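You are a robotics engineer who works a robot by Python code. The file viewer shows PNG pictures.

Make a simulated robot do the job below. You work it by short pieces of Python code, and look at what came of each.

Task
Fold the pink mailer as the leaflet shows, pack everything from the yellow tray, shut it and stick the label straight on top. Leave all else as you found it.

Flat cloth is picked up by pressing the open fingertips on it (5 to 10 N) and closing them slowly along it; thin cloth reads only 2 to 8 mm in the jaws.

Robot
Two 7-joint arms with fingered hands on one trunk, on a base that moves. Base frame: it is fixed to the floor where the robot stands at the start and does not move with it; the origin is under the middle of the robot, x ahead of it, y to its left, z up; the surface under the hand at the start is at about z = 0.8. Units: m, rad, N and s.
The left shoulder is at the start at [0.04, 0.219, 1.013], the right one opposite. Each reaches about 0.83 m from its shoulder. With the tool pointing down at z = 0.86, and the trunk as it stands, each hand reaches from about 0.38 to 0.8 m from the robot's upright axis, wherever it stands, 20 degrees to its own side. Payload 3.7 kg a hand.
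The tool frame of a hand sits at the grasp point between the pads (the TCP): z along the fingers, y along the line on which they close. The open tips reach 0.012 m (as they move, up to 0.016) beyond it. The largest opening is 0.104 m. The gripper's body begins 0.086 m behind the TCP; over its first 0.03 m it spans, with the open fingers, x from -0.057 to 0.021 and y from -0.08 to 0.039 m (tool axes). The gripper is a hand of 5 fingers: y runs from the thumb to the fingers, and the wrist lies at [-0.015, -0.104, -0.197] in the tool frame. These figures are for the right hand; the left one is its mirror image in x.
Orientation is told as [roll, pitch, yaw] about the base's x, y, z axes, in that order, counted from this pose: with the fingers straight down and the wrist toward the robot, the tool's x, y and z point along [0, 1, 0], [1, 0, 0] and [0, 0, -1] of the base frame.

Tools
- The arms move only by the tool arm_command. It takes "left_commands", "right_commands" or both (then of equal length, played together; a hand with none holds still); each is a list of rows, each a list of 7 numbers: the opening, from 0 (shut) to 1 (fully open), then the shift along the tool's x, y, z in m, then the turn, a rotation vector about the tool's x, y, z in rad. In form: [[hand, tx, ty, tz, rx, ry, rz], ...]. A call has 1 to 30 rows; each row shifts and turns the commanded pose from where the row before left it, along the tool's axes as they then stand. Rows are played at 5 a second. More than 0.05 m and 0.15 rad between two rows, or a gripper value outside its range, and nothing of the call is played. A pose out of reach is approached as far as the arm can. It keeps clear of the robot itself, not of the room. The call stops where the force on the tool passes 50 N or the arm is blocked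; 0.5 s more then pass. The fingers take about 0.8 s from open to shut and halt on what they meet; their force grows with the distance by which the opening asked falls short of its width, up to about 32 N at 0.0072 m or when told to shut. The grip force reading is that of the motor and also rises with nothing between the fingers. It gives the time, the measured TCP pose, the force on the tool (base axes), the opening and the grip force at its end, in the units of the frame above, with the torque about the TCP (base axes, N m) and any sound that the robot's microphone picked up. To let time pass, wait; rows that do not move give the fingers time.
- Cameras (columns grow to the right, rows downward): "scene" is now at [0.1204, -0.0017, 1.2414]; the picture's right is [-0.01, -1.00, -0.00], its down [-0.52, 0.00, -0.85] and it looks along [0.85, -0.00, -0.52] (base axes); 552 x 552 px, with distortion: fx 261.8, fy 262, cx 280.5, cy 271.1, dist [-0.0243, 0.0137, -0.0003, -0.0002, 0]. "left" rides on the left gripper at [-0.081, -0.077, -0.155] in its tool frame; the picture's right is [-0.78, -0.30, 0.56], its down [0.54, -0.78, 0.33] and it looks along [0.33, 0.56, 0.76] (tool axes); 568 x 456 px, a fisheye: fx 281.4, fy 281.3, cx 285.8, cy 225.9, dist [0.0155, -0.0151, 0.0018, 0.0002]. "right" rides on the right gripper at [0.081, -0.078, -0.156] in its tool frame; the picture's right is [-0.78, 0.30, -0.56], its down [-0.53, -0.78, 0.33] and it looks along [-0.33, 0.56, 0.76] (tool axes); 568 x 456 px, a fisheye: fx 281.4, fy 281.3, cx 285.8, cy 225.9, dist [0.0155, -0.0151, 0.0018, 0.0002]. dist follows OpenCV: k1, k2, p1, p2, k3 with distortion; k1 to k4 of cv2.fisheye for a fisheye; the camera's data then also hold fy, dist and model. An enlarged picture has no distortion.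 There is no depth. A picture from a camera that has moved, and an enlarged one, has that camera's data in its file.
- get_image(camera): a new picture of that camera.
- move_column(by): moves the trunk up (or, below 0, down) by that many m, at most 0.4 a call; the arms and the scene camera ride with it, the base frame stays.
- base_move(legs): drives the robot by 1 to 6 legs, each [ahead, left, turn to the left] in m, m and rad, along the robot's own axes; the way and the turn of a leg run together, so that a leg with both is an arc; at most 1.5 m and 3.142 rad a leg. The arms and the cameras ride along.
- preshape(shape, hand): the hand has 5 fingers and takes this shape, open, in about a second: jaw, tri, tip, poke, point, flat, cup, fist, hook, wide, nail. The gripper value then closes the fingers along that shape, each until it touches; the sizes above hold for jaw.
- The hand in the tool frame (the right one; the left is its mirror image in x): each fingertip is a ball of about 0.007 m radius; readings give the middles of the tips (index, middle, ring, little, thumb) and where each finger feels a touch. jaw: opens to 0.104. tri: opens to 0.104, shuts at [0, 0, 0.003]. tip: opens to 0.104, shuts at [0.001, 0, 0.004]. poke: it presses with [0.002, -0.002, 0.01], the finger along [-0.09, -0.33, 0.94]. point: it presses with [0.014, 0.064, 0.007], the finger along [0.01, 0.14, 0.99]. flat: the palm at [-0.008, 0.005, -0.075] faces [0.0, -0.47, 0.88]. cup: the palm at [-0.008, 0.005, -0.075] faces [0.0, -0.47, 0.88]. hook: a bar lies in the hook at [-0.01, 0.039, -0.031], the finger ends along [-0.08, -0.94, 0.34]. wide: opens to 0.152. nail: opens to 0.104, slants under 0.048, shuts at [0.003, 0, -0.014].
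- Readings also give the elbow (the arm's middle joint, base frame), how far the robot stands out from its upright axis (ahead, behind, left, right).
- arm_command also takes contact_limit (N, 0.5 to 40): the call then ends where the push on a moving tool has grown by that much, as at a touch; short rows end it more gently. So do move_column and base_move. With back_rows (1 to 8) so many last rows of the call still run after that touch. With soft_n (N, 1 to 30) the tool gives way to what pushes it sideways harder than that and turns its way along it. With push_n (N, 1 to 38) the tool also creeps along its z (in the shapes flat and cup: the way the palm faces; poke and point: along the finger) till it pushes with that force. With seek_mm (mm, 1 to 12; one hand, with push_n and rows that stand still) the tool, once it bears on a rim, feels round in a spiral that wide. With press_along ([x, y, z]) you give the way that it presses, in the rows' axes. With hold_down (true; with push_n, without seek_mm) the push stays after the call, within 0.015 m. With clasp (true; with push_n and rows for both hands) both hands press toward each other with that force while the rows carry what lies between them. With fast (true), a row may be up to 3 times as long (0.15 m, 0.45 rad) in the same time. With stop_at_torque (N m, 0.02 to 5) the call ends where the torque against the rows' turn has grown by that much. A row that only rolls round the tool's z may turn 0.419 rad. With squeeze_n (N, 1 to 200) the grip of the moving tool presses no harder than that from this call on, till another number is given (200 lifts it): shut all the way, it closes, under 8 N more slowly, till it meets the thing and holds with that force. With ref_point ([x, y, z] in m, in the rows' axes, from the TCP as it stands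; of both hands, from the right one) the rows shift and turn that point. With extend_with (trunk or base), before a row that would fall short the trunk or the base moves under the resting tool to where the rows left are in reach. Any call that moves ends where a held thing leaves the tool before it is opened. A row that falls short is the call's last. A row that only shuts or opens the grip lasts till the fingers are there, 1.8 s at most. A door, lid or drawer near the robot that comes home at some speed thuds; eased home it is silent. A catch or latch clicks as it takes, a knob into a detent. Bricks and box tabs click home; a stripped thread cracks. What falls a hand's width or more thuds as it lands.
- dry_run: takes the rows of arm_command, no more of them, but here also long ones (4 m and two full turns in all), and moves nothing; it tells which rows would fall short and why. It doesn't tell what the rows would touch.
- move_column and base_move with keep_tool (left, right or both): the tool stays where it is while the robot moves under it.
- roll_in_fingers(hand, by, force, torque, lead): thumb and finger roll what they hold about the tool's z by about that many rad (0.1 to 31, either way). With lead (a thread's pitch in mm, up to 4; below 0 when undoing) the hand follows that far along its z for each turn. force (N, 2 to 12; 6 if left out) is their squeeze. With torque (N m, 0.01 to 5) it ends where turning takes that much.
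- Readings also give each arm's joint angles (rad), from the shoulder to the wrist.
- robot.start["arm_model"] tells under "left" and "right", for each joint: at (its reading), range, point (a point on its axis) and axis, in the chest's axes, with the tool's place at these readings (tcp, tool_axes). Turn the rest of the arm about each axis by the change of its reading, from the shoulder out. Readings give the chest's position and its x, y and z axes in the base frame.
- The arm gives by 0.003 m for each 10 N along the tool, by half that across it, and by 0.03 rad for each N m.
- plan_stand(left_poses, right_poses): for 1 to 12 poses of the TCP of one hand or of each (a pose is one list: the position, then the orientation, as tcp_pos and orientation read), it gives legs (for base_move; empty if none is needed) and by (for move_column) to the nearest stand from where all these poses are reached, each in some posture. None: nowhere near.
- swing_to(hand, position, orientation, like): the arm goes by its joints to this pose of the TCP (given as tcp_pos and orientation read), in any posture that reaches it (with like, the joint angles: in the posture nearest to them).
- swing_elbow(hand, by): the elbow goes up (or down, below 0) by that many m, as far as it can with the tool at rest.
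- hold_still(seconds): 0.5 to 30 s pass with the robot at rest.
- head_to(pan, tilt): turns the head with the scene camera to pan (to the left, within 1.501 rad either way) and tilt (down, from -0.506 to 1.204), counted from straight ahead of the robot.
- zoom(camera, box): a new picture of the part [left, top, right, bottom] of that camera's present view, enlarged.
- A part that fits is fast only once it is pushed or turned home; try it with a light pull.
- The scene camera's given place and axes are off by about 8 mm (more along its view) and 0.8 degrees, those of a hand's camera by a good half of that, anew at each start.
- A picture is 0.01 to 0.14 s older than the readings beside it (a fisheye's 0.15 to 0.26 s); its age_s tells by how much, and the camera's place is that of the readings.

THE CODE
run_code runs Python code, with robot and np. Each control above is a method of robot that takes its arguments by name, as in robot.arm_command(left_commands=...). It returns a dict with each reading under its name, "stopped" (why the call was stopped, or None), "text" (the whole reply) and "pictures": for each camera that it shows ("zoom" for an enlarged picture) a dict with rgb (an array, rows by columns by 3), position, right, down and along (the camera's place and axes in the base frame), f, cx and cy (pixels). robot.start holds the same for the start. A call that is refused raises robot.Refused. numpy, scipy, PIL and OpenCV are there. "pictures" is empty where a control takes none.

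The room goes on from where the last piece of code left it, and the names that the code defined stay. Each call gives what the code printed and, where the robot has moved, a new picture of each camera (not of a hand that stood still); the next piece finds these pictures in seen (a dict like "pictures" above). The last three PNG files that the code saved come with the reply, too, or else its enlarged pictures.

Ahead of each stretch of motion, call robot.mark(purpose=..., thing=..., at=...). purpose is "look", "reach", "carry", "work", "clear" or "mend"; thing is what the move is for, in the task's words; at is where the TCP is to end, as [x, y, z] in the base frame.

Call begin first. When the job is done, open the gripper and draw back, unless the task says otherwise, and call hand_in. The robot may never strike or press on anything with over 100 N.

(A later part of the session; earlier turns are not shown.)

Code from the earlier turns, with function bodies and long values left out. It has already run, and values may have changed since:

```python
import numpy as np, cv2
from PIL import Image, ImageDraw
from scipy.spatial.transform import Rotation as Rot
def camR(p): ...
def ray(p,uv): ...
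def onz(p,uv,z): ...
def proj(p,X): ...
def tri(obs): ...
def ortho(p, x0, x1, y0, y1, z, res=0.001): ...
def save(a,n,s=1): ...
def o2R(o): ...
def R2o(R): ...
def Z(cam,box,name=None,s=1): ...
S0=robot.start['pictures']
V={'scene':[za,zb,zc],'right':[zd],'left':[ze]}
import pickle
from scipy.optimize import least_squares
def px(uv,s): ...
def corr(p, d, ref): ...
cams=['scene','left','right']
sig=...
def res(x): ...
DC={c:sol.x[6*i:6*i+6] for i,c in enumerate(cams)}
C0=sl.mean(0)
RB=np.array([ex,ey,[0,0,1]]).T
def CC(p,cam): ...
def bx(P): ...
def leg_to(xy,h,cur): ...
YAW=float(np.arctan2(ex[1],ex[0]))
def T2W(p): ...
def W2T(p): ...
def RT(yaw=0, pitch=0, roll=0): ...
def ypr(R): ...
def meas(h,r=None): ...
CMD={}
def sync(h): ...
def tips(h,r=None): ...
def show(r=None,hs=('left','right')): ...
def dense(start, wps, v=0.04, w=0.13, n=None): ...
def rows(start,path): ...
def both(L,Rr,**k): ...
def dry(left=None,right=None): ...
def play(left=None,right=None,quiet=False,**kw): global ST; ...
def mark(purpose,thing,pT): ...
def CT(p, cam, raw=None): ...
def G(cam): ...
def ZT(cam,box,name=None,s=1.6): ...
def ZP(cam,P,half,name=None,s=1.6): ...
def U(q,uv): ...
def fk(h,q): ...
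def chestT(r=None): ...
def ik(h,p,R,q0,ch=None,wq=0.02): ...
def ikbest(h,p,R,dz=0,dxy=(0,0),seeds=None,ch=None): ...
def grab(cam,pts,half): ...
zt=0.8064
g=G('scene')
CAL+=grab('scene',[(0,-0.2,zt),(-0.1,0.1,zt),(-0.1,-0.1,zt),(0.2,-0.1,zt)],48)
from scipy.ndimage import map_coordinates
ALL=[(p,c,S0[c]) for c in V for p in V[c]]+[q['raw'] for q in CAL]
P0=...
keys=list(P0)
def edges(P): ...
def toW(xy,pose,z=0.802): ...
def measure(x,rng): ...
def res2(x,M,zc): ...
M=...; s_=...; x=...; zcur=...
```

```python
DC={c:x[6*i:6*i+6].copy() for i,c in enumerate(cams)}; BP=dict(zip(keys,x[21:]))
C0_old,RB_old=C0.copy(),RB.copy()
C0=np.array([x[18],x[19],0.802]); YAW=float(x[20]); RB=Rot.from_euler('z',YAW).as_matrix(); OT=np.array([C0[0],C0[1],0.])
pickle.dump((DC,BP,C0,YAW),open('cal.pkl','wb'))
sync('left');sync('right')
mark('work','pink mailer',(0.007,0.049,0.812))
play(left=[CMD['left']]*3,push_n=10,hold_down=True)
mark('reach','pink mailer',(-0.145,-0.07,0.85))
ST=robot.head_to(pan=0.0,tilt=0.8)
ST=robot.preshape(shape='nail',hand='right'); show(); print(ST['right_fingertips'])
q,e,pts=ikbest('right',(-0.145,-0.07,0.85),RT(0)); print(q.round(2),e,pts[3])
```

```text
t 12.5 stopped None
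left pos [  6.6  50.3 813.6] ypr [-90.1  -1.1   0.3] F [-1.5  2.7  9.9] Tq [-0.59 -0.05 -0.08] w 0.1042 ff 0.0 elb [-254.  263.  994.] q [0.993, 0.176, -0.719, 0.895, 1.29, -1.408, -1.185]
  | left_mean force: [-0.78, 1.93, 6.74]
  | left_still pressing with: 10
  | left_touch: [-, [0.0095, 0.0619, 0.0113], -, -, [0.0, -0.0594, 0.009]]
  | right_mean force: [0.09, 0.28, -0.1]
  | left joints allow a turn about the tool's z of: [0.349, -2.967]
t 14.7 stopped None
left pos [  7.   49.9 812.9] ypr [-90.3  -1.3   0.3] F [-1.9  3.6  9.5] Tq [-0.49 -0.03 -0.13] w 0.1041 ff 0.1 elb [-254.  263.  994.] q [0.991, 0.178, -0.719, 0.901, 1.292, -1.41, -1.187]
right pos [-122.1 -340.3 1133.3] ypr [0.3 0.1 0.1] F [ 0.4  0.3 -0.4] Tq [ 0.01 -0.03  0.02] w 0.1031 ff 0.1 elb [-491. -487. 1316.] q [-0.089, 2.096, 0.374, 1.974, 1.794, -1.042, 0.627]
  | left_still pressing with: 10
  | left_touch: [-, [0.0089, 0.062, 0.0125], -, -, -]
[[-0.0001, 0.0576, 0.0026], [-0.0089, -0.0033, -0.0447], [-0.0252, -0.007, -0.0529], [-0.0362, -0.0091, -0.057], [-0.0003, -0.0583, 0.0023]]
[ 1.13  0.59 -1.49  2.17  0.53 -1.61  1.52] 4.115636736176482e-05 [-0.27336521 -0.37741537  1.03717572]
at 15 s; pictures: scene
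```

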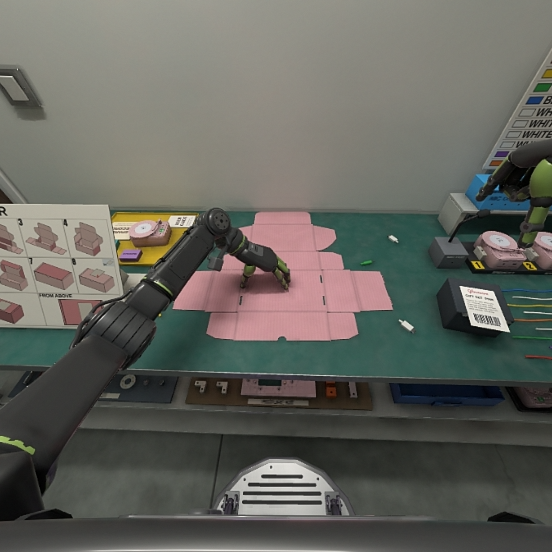

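```python
def swing(h,p,R,like=None):
    global ST
    kw={} if like is None else {'like':[float(v) for v in like]}
    ST=robot.swing_to(hand=h,position=[float(v) for v in T2W(p)],orientation=[float(v) for v in R2o(RB@R)],**kw); sync(h); show(hs=[h])
sync('right')
mark('reach','pink mailer',(-0.14,-0.085,0.83))
q,e,pts=ikbest('right',(-0.14,-0.12,0.92),RT(0)); print(q.round(2))
swing('right',(-0.14,-0.12,0.92),RT(0),like=q)
pa=dense(CMD['right'],[[(-0.14,-0.085,0.83),RT(0),0.36]],v=0.025)
print(dry(right=pa))
play(right=pa); print(ST['right_fingertips'])
a=ZP('right',tips('right')[4],55,'z1.png'); b=ZP('scene',meas('right')[0]+[0,0,0.02],46,'z2.png')
```

```text
[ 1.41  0.78 -1.53  2.28  0.79 -1.54  1.5 ]
t 18.9 stopped None
right pos [-139.7 -120.5  919. ] ypr [-0.1  0.   0.1] F [ 0.4 -0.5 -0.4] Tq [-0.02 -0.03 -0.01] w 0.1041 ff 0.1 elb [-288. -423. 1105.] q [1.36, 0.775, -1.478, 2.283, 0.775, -1.573, 1.484]
  | left_still pressing with: 10
  | left_touch: [-, [0.0093, 0.063, 0.0112], -, -, [-0.0019, -0.0614, 0.0082]]
every row is in reach
right fingertips at the last pose, as now bent (base frame): [[0.536, -0.16, 0.829], [0.475, -0.149, 0.878], [0.466, -0.163, 0.886], [0.462, -0.174, 0.892], [0.424, -0.122, 0.829]]
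t 20.4 stopped None
right pos [-141.5  -85.1  830.5] ypr [-0.1  0.  -0.1] F [ 0.6  0.3 -0.4] Tq [-0.03 -0.04  0.01] w 0.0453 ff 0.1 elb [-276. -393. 1051.] q [1.189, 0.637, -1.616, 2.157, 0.515, -1.511, 1.581]
  | left_still pressing with: 10
  | left_touch: [-, [0.0084, 0.0618, 0.0109], -, -, [-0.0033, -0.0602, 0.0098]]
  | right joints allow a turn about the tool's z of: [1.571, -4.189]
[[0.0007, 0.0277, -0.0143], [-0.0088, -0.0038, -0.0472], [-0.0261, -0.0074, -0.0549], [-0.0359, -0.0085, -0.061], [0.0012, -0.0318, -0.0128]]
at 23 s; pictures: scene, right, left, z1.png, z2.png
```

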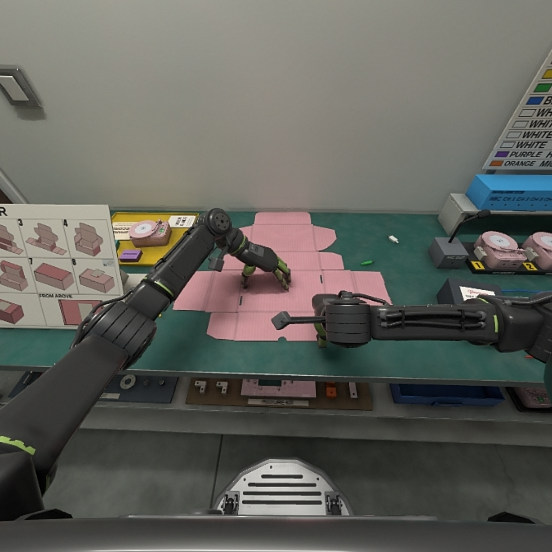

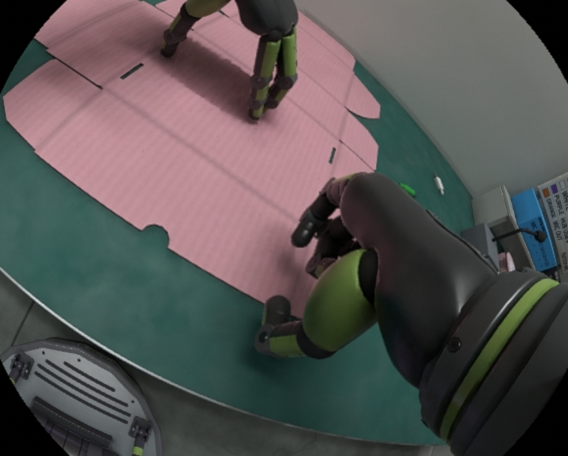

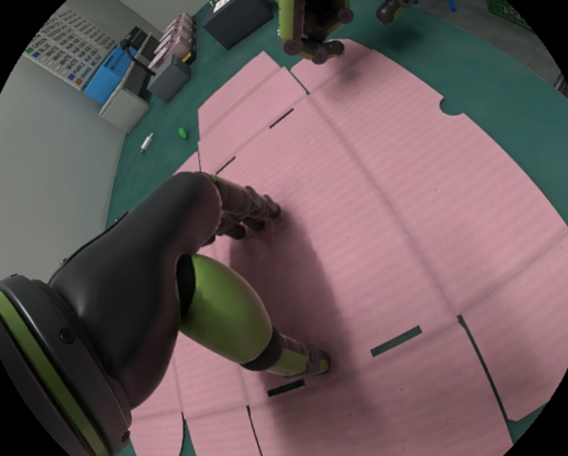

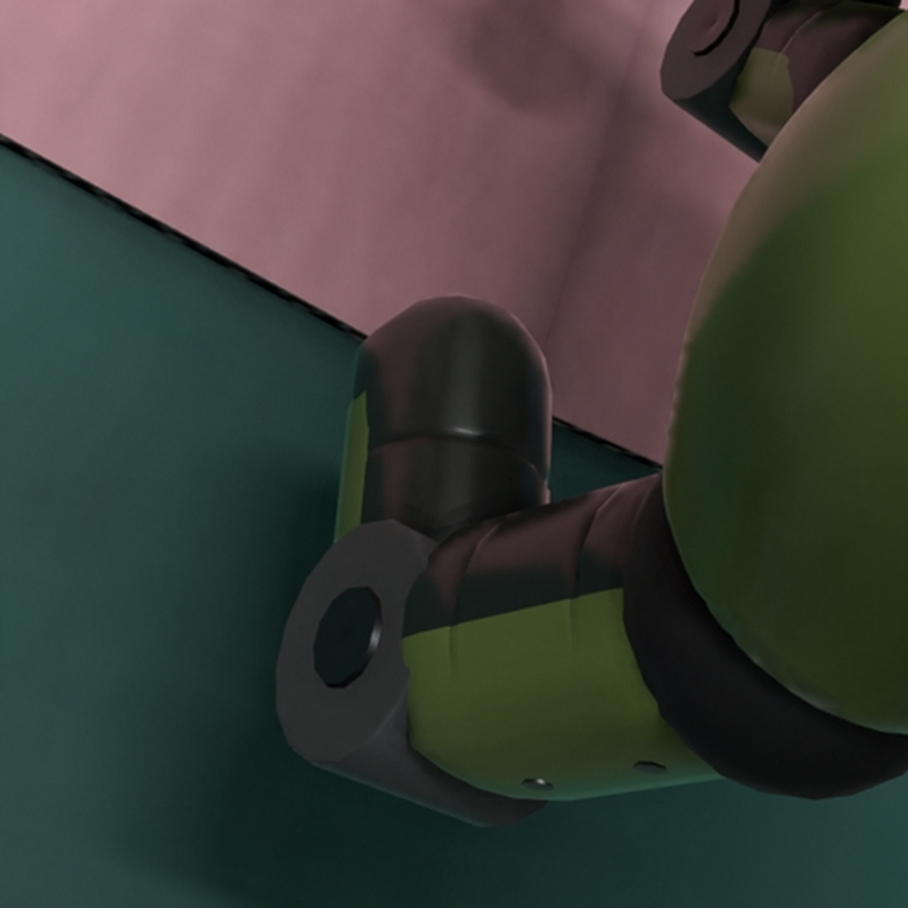

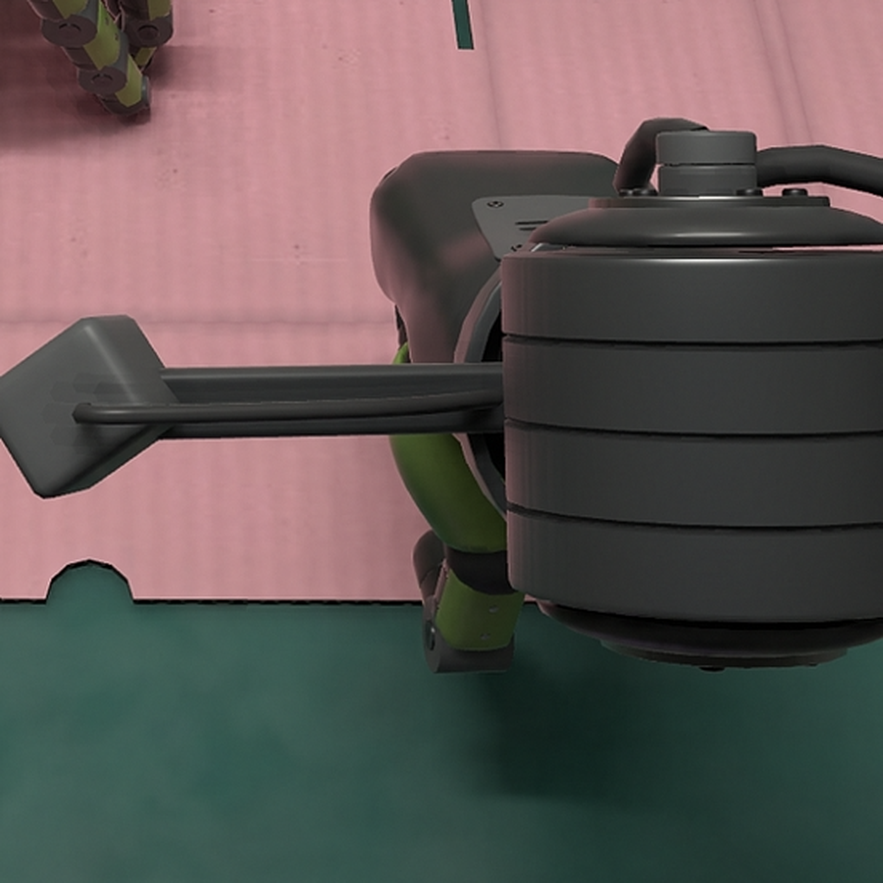

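```python
a=ZT('left',[270,0,420,90],'z1.png',1.8); b=ZT('left',[350,0,445,76],'z2.png',1.6); c=ZP('right',tips('right')[0],48,'z3.png')
print(proj(G('left'),tips('right')))
```

```text
[[332.27773527  46.69073071]
 [337.96707392  -7.23437697]
 [327.3865523  -18.74683323]
 [319.82783385 -25.60873174]
 [389.16719312  11.84125087]]
at 28 s; pictures: z1.png, z2.png, z3.png
```

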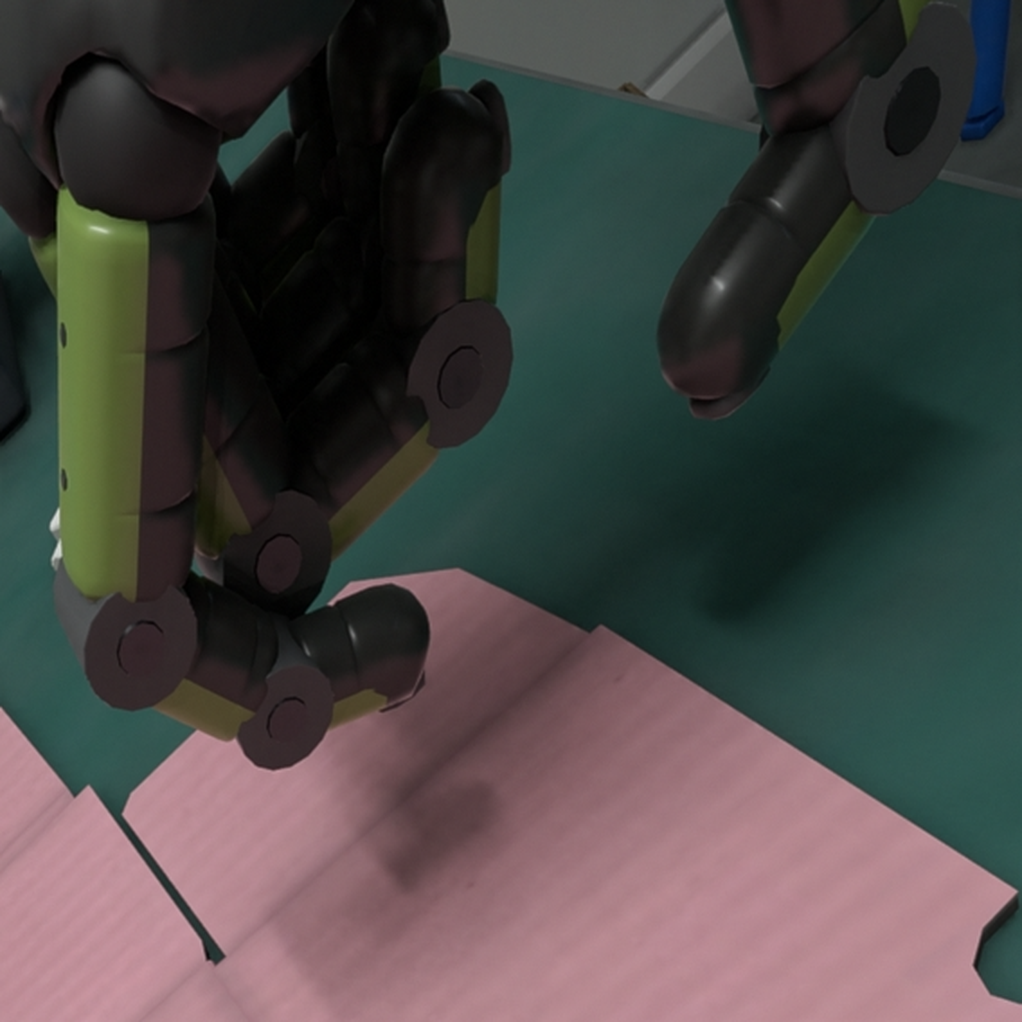

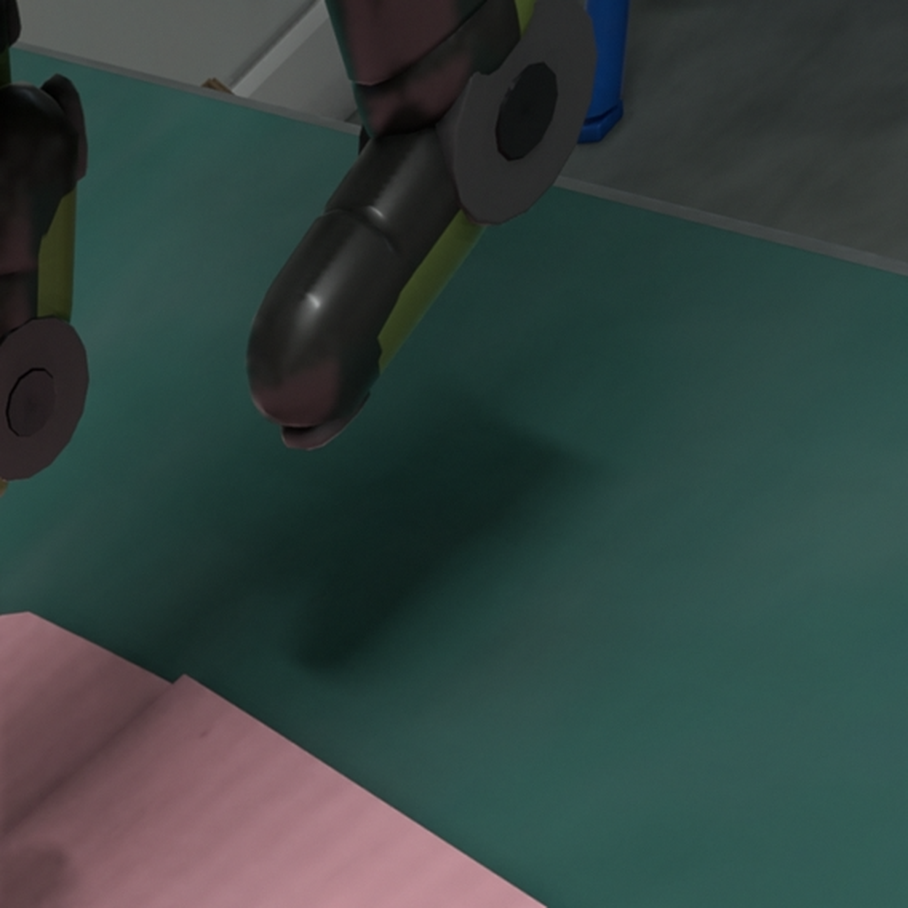

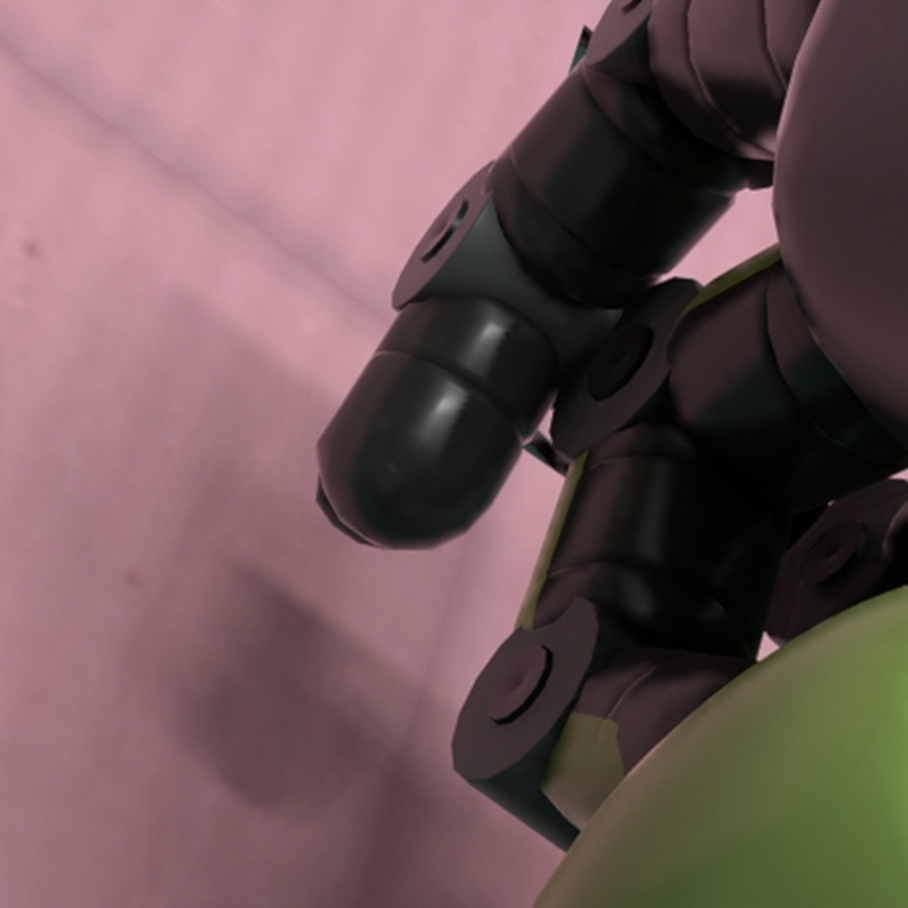

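```python
def plane_view(q,o,eu,ev,w,h,res=0.0001):
    us=np.arange(-w/2,w/2,res); vs=np.arange(h/2,-h/2,-res); Uu,Vv=np.meshgrid(us,vs)
    P=np.asarray(o)+Uu.ravel()[:,None]*np.asarray(eu)+Vv.ravel()[:,None]*np.asarray(ev)
    uv=proj(q,P).astype(np.float32).reshape(Uu.shape+(2,))
    return cv2.remap(np.ascontiguousarray(q['rgb']),uv[...,0],uv[...,1],cv2.INTER_CUBIC)
def onplane(q,uv,o,n):
    d=ray(q,px(uv,q.get('s',1))); c=np.asarray(q['position']); r=c+d*(((np.asarray(o)-c)@n)/(d@n))[:,None]
    return r[0] if np.ndim(uv)==1 else r
tp=tips('right'); print(tp.round(4), a['position'])
print('thumb pin',onplane(b,(527,110),tp[4]+[0,0.009,0],np.array([0,1,0.])).round(4),'nail tip',onplane(b,[(283,432),(305,447),(368,395)],tp[4],np.array([0,1,0.])).round(4))
print('index pins',onplane(a,[(140,649),(286,717)],tp[0]+[0,0.008,0],np.array([0,1,0.])).round(4),'nail',onplane(a,[(423,676),(415,695),(383,711)],tp[0],np.array([0,1,0.])).round(4))
print('middle pins',onplane(a,[(278,563),(460,376)],tp[1]+[0,0.008,0],np.array([0,1,0.])).round(4))
print(proj(b,tp[4])*1.6,proj(a,tp[0])*1.8,proj(a,tp[1])*1.8)
im=np.clip(255*(plane_view(a,(-0.14,tp[4][1],0.855),(-1,0,0),(0,0,1),0.14,0.08,0.00013)/255.)**0.55,0,255).astype(np.uint8); save(im,'z1.png')
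```

```text
[[-0.1138 -0.0844  0.8448]
 [-0.1453 -0.0938  0.8777]
 [-0.1489 -0.1111  0.8854]
 [-0.15   -0.1209  0.8915]
 [-0.1733 -0.0838  0.8433]] [-0.07204571  0.12598438  0.96005284]
thumb pin [-0.191  -0.0748  0.8525] nail tip [[-0.1646 -0.0838  0.8391]
 [-0.1667 -0.0838  0.8356]
 [-0.1749 -0.0838  0.8351]]
index pins [[-0.089  -0.0764  0.871 ]
 [-0.1007 -0.0764  0.8501]] nail [[-0.1209 -0.0844  0.8358]
 [-0.1188 -0.0844  0.8344]
 [-0.114  -0.0844  0.836 ]]
middle pins [[-0.1103 -0.0858  0.8619]
 [-0.1394 -0.0858  0.8625]]
[341.44125969 332.89751224] [356.33457371 658.71312927] [426.06328312 189.40376049]
at 28 s; pictures: z1.png
```

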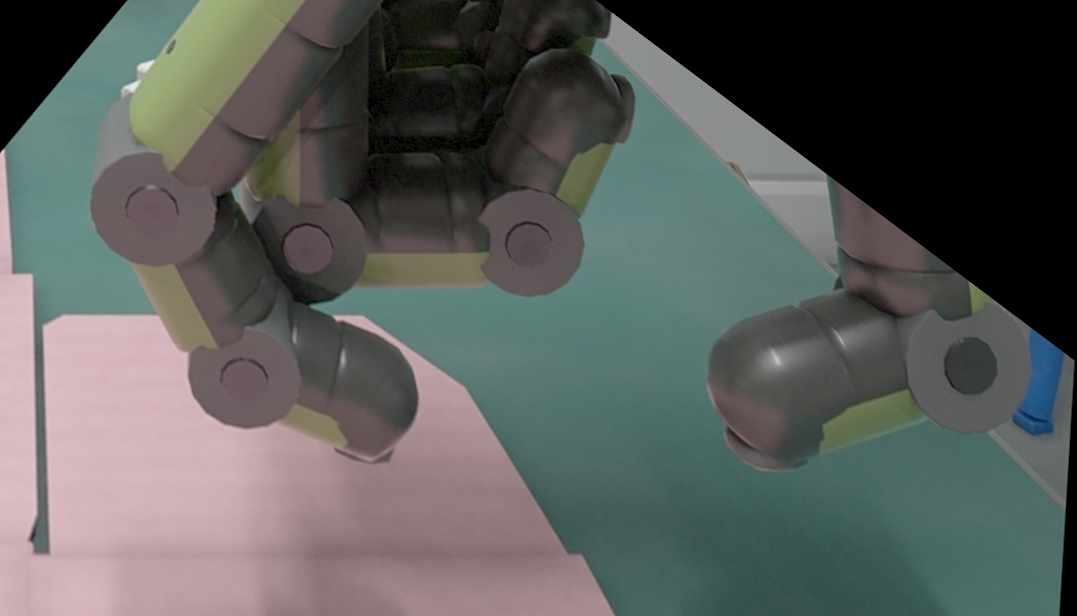

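```python
def at(h,i,P,R,g=None,tip=None):
    t=np.array(ST[h+'_fingertips'][i] if tip is None else tip)
    return [np.asarray(P,float)-R@t,R,CMD[h][2] if g is None else g]
Rn=RT(0,-4); print(Rn@np.array(ST['right_fingertips'][0])-Rn@np.array(ST['right_fingertips'][4]))
mark('reach','pink mailer front wall',at('right',4,(-0.167,-0.085,0.808),Rn)[0])
pa=dense(CMD['right'],[at('right',4,(-0.167,-0.085,0.815),Rn)],v=0.012)+dense(at('right',4,(-0.167,-0.085,0.815),Rn),[at('right',4,(-0.167,-0.085,0.802),Rn)],v=0.002)
play(right=pa,contact_limit=2.5)
print((tips('right')*1000).round(1)); print(ST['right_fingertips'])
```

```text
[ 0.05925043 -0.0005      0.00564686]
t 30.9 stopped stopped in row 10 (right hand): the force on the tool changed by as much as was asked; the commanded pose now lies on the row's line, as far along as the tool got
right pos [-135.2  -86.6  794.7] ypr [-0.2 -3.8  0.1] F [0.4 0.3 1.3] Tq [-0.02 -0.02  0.  ] w 0.0374 ff 0.0 elb [-282. -390. 1031.] q [1.103, 0.632, -1.669, 2.103, 0.332, -1.452, 1.618]
  | left_still pressing with: 10
  | left_touch: [-, [0.0077, 0.0615, 0.0111], -, -, -]
  | right_touch: [[0.0038, 0.0219, -0.0071], -, -, -, -]
  | right joints allow a turn about the tool's z of: [1.571, -1.222]
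  | stopped in row 10 (right hand): the force on the tool changed by as much as was asked; the commanded pose now lies on the row's line, as far along as the tool got
[[-109.7  -84.7  810.9]
 [-142.1  -95.4  841.5]
 [-146.3 -112.5  850. ]
 [-147.  -123.   855.2]
 [-163.1  -86.   808. ]]
[[0.002, 0.0265, -0.0145], [-0.0088, -0.0038, -0.0472], [-0.0259, -0.0074, -0.0559], [-0.0364, -0.0077, -0.0612], [0.0005, -0.027, -0.0151]]
at 31 s; pictures: scene, right
```

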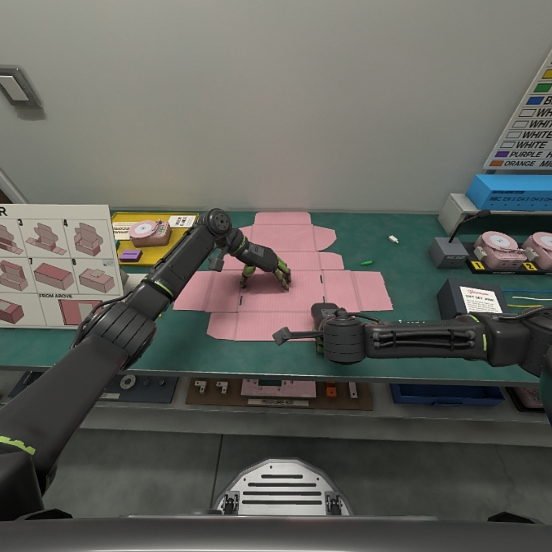

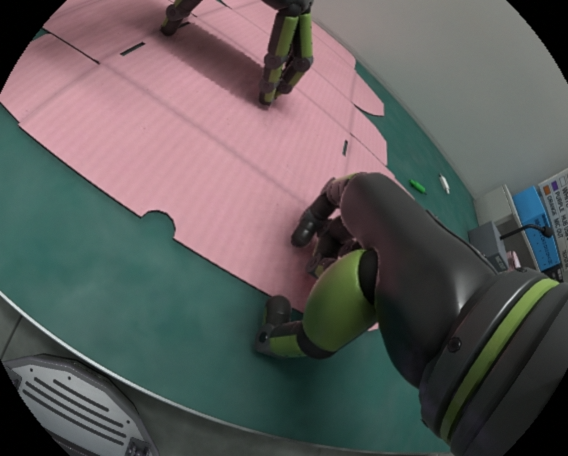

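```python
tp=tips('right')
a=ZP('left',(tp[4]+tp[0])/2,55,'z2.png',1.7); b=ZP('left',tp[4],48,'z3.png',1.7)
def gam(a,g=0.55): return np.clip(255*(np.asarray(a)/255.)**g,0,255).astype(np.uint8)
save(gam(plane_view(a,(-0.14,tp[4][1],0.82),(-1,0,0),(0,0,1),0.12,0.07,0.00012)),'z1.png')
print(proj(b,tp[4])*1.7, proj(b,[(-0.1567,-0.086,0.802),(-0.1567,-0.086,0.800)])*1.7)
```

```text
[404.10539359 589.8198902 ] [[373.91959758 659.83074565]
 [377.03175936 671.42994946]]
at 35 s; pictures: z2.png, z3.png, z1.png
```

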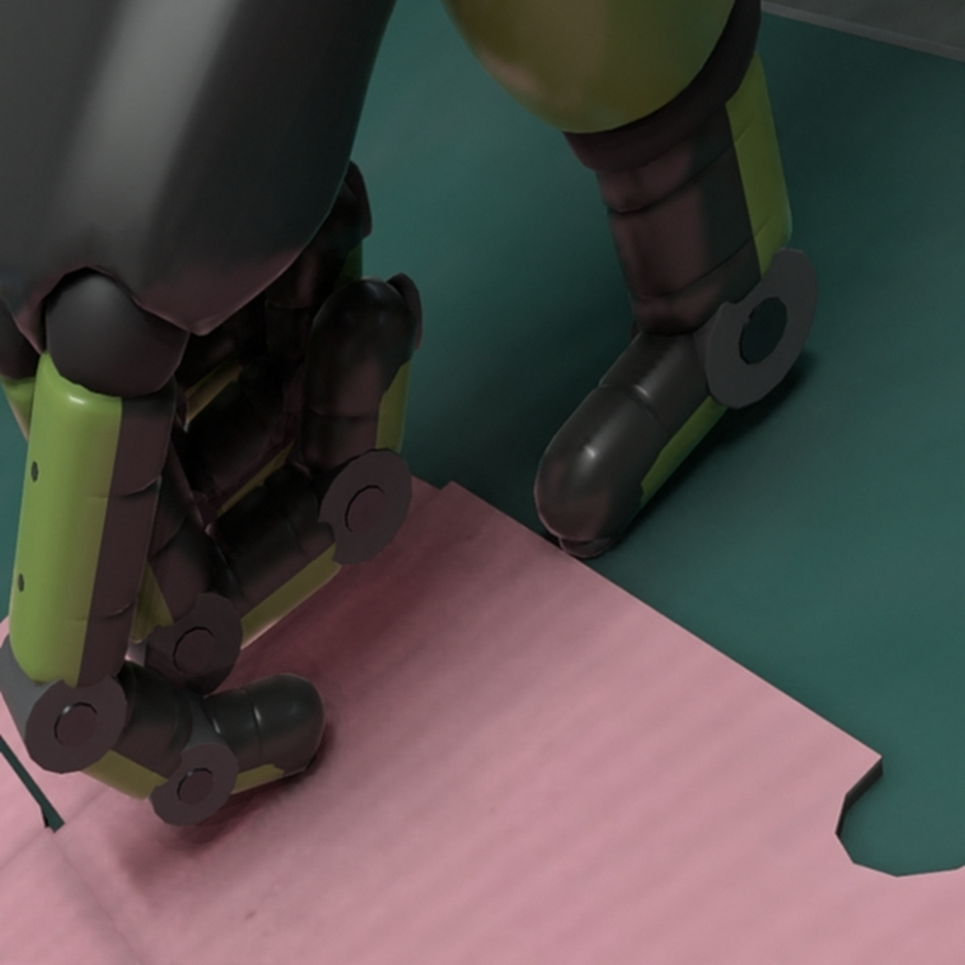

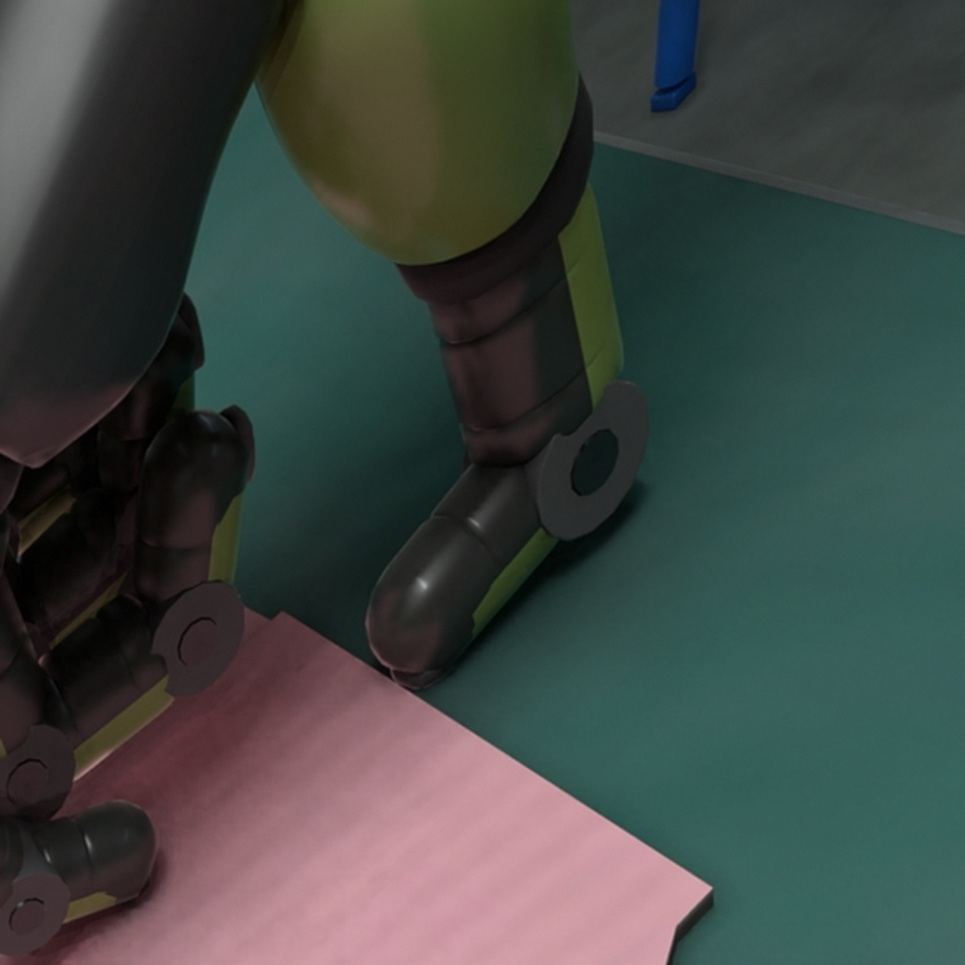

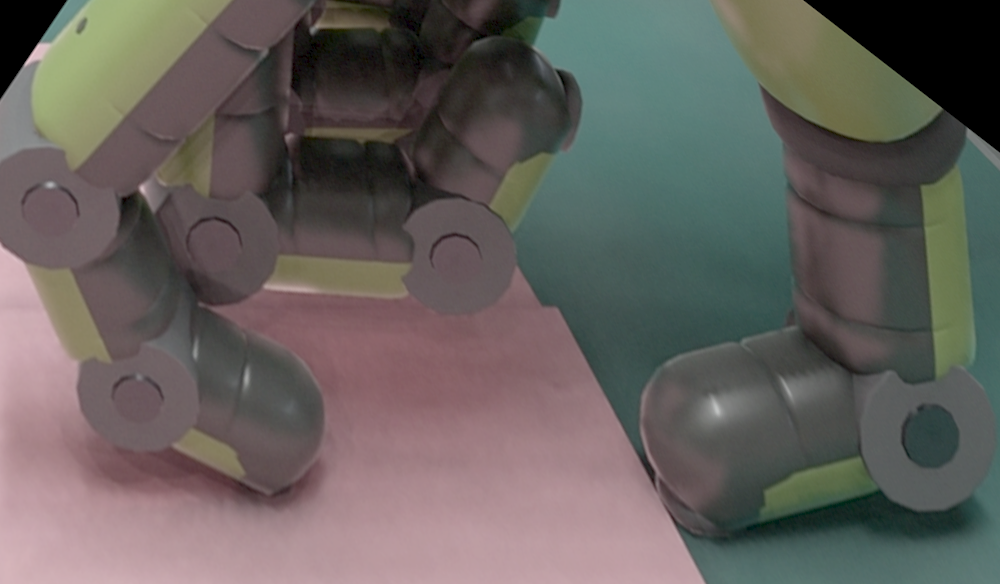

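```python
Rn=RT(0,-5.5); p0=tips('right')[4]
w1=at('right',4,(p0[0]-0.001,p0[1],0.8068),Rn); w2=at('right',4,(p0[0]+0.009,p0[1],0.8068),Rn)
mark('work','pink mailer front wall',w2[0])
pa=dense(CMD['right'],[w1],n=2)+dense(w1,[w2],v=0.002)
play(right=pa,contact_limit=6)
tp=tips('right'); print((tp*1000).round(1)); print(ST['right_fingertips'])
a=ZP('left',(tp[4]+tp[0])/2,55,'z2.png',1.7)
```

```text
t 36.9 stopped stopped in row 6 (right hand): the force on the tool changed by as much as was asked; the commanded pose now lies on the row's line, as far along as the tool got
right pos [-133.2  -86.7  795.1] ypr [ 0.4 -5.4 -0.2] F [-1.3  0.2  3. ] Tq [-0.04  0.05  0.  ] w 0.0372 ff 0.1 elb [-286. -388. 1028.] q [1.094, 0.632, -1.674, 2.108, 0.293, -1.454, 1.618]
  | left_still pressing with: 10
  | left_touch: [-, [0.0077, 0.0612, 0.012], -, -, [-0.0014, -0.0547, 0.0095]]
  | right_touch: [-, -, -, -, [-0.0022, -0.027, -0.0069]]
  | right joints allow a turn about the tool's z of: [1.571, -1.222]
  | stopped in row 6 (right hand): the force on the tool changed by as much as was asked; the commanded pose now lies on the row's line, as far along as the tool got
[[-108.2  -84.5  812. ]
 [-141.4  -95.4  841.8]
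 [-145.6 -112.5  850.2]
 [-146.4 -123.   855.5]
 [-161.5  -86.4  807.6]]
[[0.002, 0.0265, -0.0145], [-0.0088, -0.0038, -0.0472], [-0.0259, -0.0074, -0.0559], [-0.0364, -0.0077, -0.0612], [0.0005, -0.027, -0.0151]]
at 38 s; pictures: scene, z2.png
```

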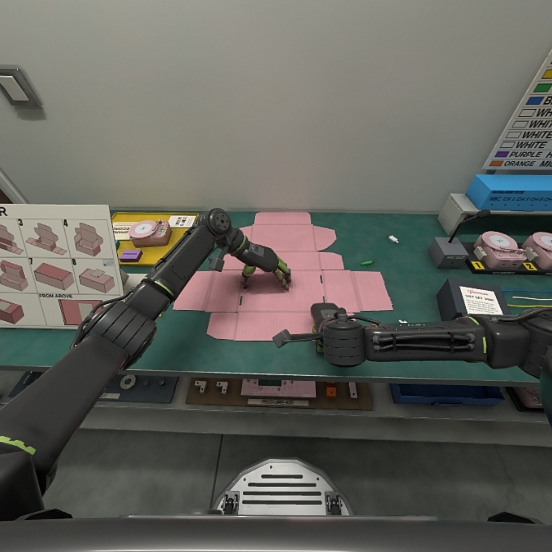

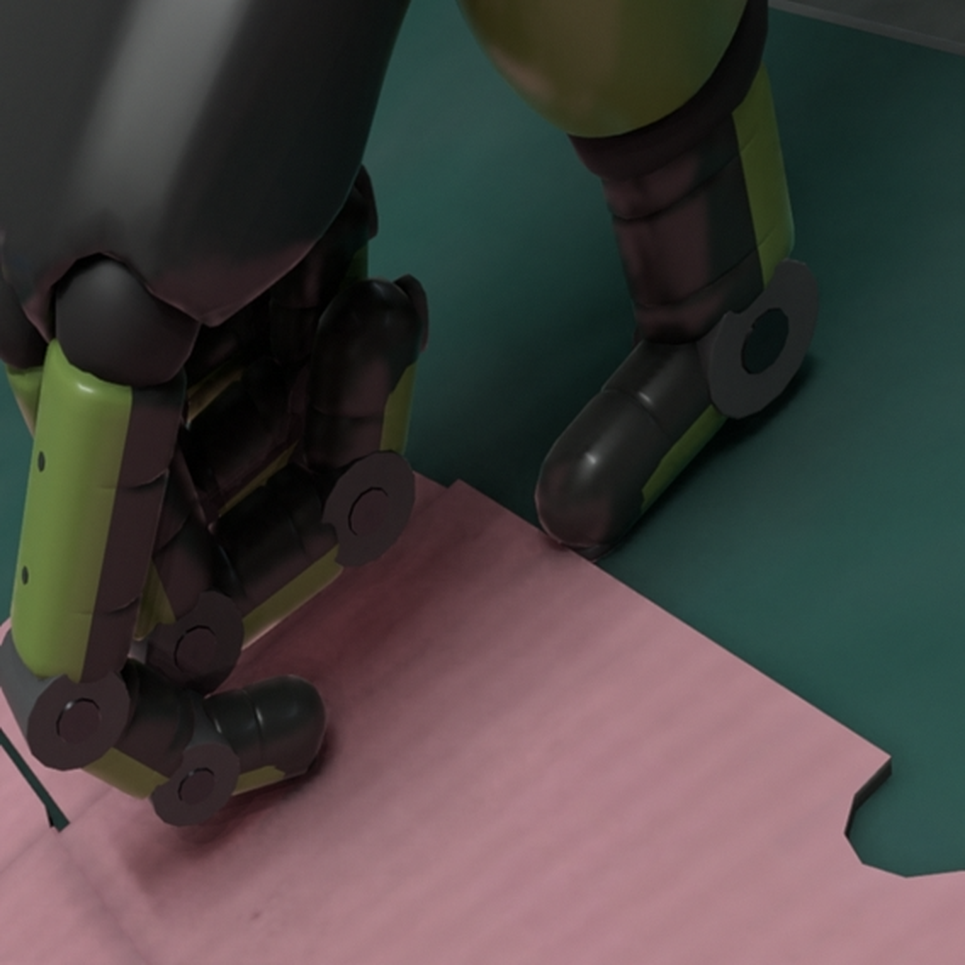

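```python
def draw(q,polys,name,s=None,g=1.0,col=(0,255,255)):
    s=s or q.get('s',1.6); im=Image.fromarray(gam(q['rgb'],g)); im=im.resize((int(im.width*s),int(im.height*s)),Image.LANCZOS); d=ImageDraw.Draw(im)
    for P in polys:
        P=np.asarray(P,float)
        if P.ndim==1:
            u,v=(proj(q,P)+0.5)*s-0.5; d.ellipse([u-3,v-3,u+3,v+3],outline=(255,255,0)); continue
        for A_,B_ in zip(P[:-1],P[1:]):
            L=A_+np.linspace(0,1,12)[:,None]*(B_-A_)
            if ((L-q['position'])@q['along']).min()<0.01: continue
            uv=(proj(q,L)+0.5)*s-0.5; d.line([tuple(u) for u in uv],fill=col,width=1)
    im.save(name)
b=ZP('left',tp[4],47,None,1.8); c=ZP('right',tp[4]+[0,0.02,-0.005],48,None,1.8)
ed=[[(-0.1567,-0.115,0.802),(-0.1567,-0.012,0.802)],tp[4]]
draw(b,ed,'z1.png',g=0.6); draw(c,ed,'z2.png',g=0.6)
```

```text
at 41 s; pictures: z1.png, z2.png
```

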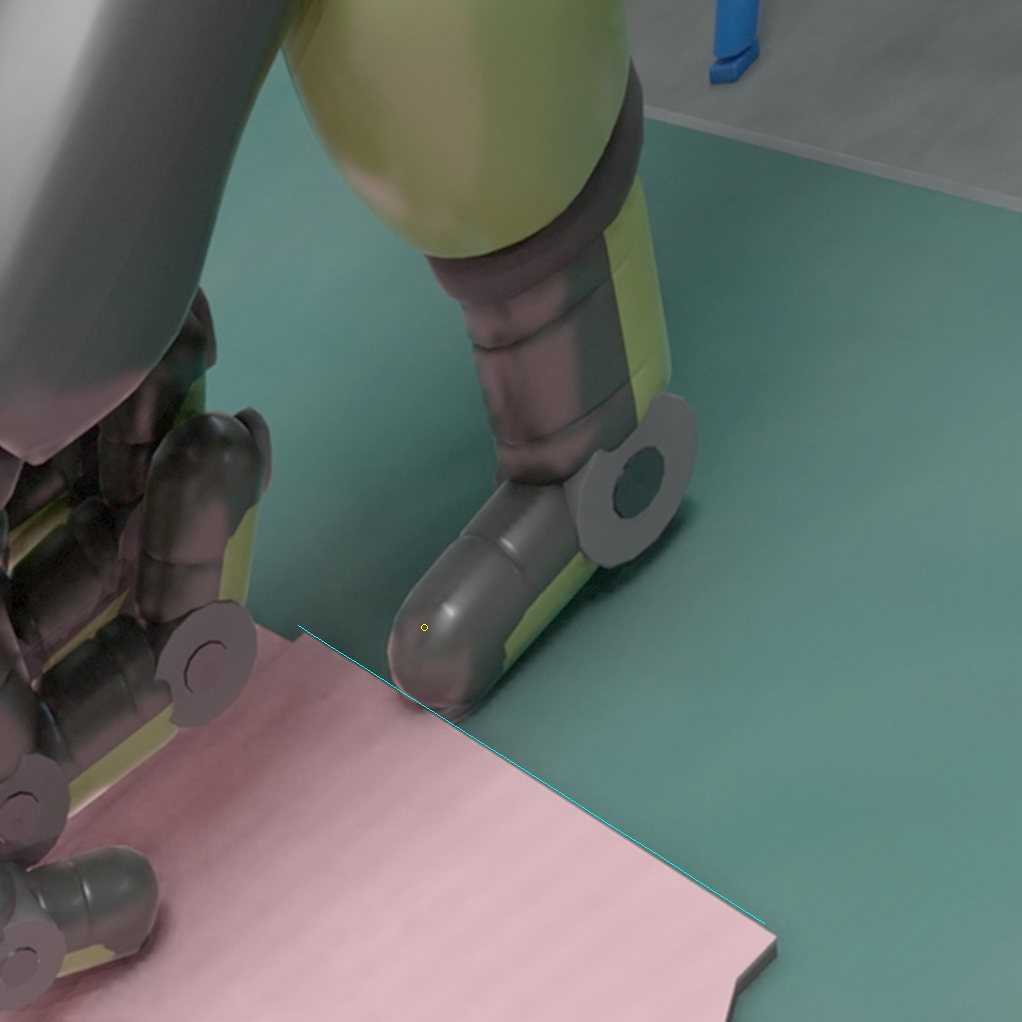

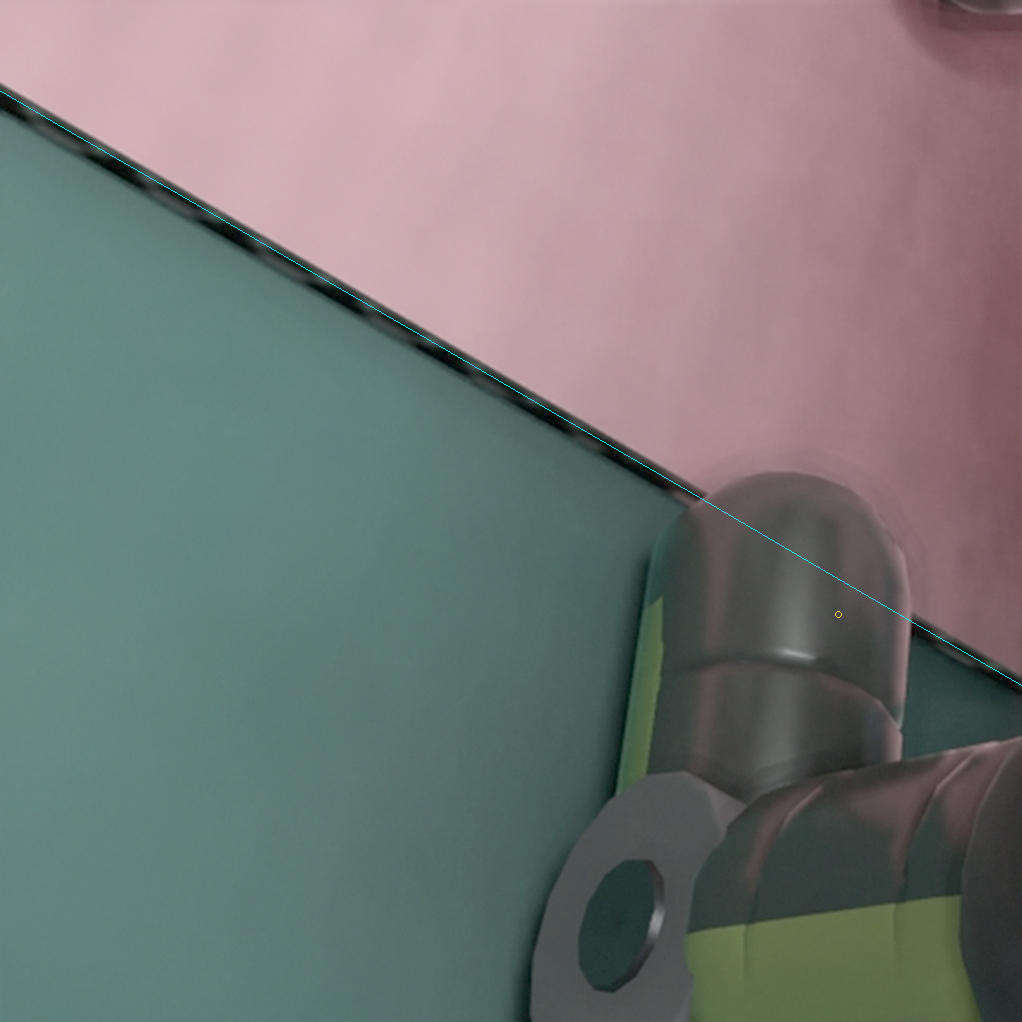

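```python
p0=tips('right')[4]
w1=at('right',4,(p0[0]+0.002,p0[1],0.8075),Rn); w2=at('right',4,(p0[0]+0.003,p0[1],0.812),Rn); w3=at('right',4,(p0[0]+0.004,p0[1],0.818),Rn)
mark('work','pink mailer front wall',w3[0])
play(right=dense(CMD['right'],[w1],n=2)+dense(w1,[w2,w3],v=0.003))
tp=tips('right'); print((tp*1000).round(1)); print(ST['right_fingertips'])
b=ZP('left',tp[4]+[0.015,0,0],60,None,1.8); draw(b,ed[:1],'z1.png',g=0.7)
```

```text
t 42.5 stopped None
right pos [-130.8  -86.4  802.7] ypr [-0.  -5.7  0.2] F [-5.4 -1.6 -1.2] Tq [ 0.05 -0.05  0.05] w 0.0373 ff 0.1 elb [-287. -391. 1032.] q [1.101, 0.635, -1.66, 2.117, 0.304, -1.463, 1.616]
  | left_still pressing with: 10
  | left_touch: [-, [0.0075, 0.0622, 0.011], -, -, [0.0001, -0.0545, 0.0088]]
  | right_touch: [-, -, -, -, [-0.0013, -0.0219, -0.0066]]
  | right joints allow a turn about the tool's z of: [1.396, -1.222]
[[-105.9  -84.4  819.8]
 [-139.3  -95.3  849.2]
 [-143.7 -112.5  857.5]
 [-144.6 -123.   862.7]
 [-160.   -83.4  814.8]]
[[0.002, 0.0265, -0.0145], [-0.0088, -0.0038, -0.0472], [-0.0259, -0.0074, -0.0559], [-0.0364, -0.0077, -0.0612], [0.003, -0.0279, -0.0149]]
at 43 s; pictures: scene, right, z1.png
```

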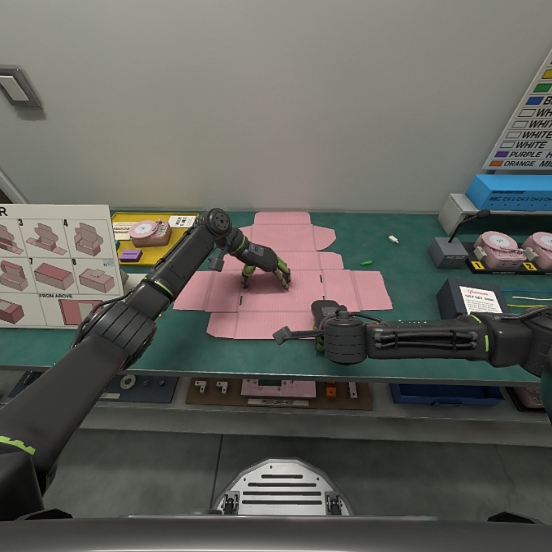

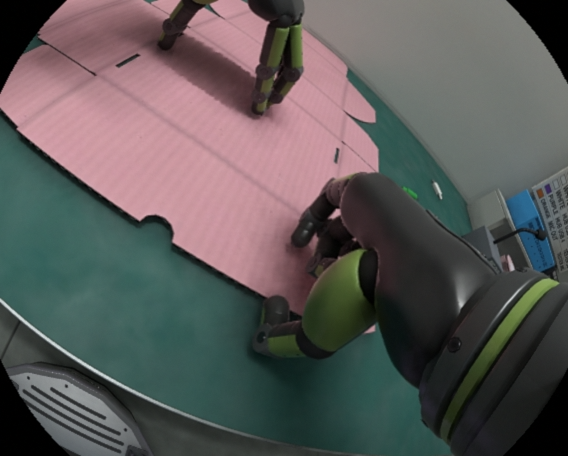

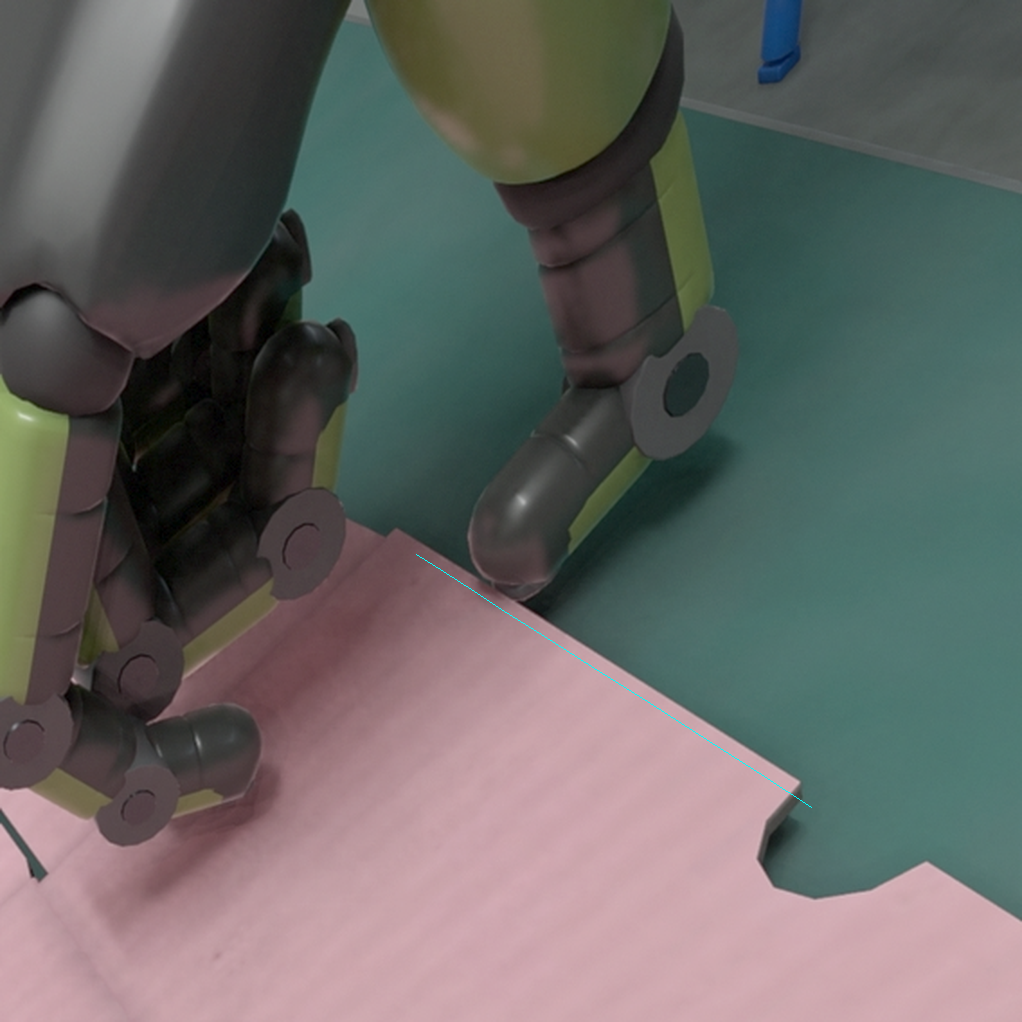

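```python
c=ZP('right',(-0.15,-0.03,0.805),75,None,1.8); draw(c,ed[:1],'z2.png',g=0.7)
d=ZP('scene',(-0.15,-0.04,0.805),46,None,1.8); draw(d,ed[:1]+[[(-0.0537,-0.1092,0.802),(-0.0236,-0.1092,0.802),(-0.0236,-0.1137,0.802),(-0.0537,-0.1137,0.802),(-0.0537,-0.1092,0.802)]],'z3.png',g=0.8)
```

```text
at 47 s; pictures: z2.png, z3.png
```

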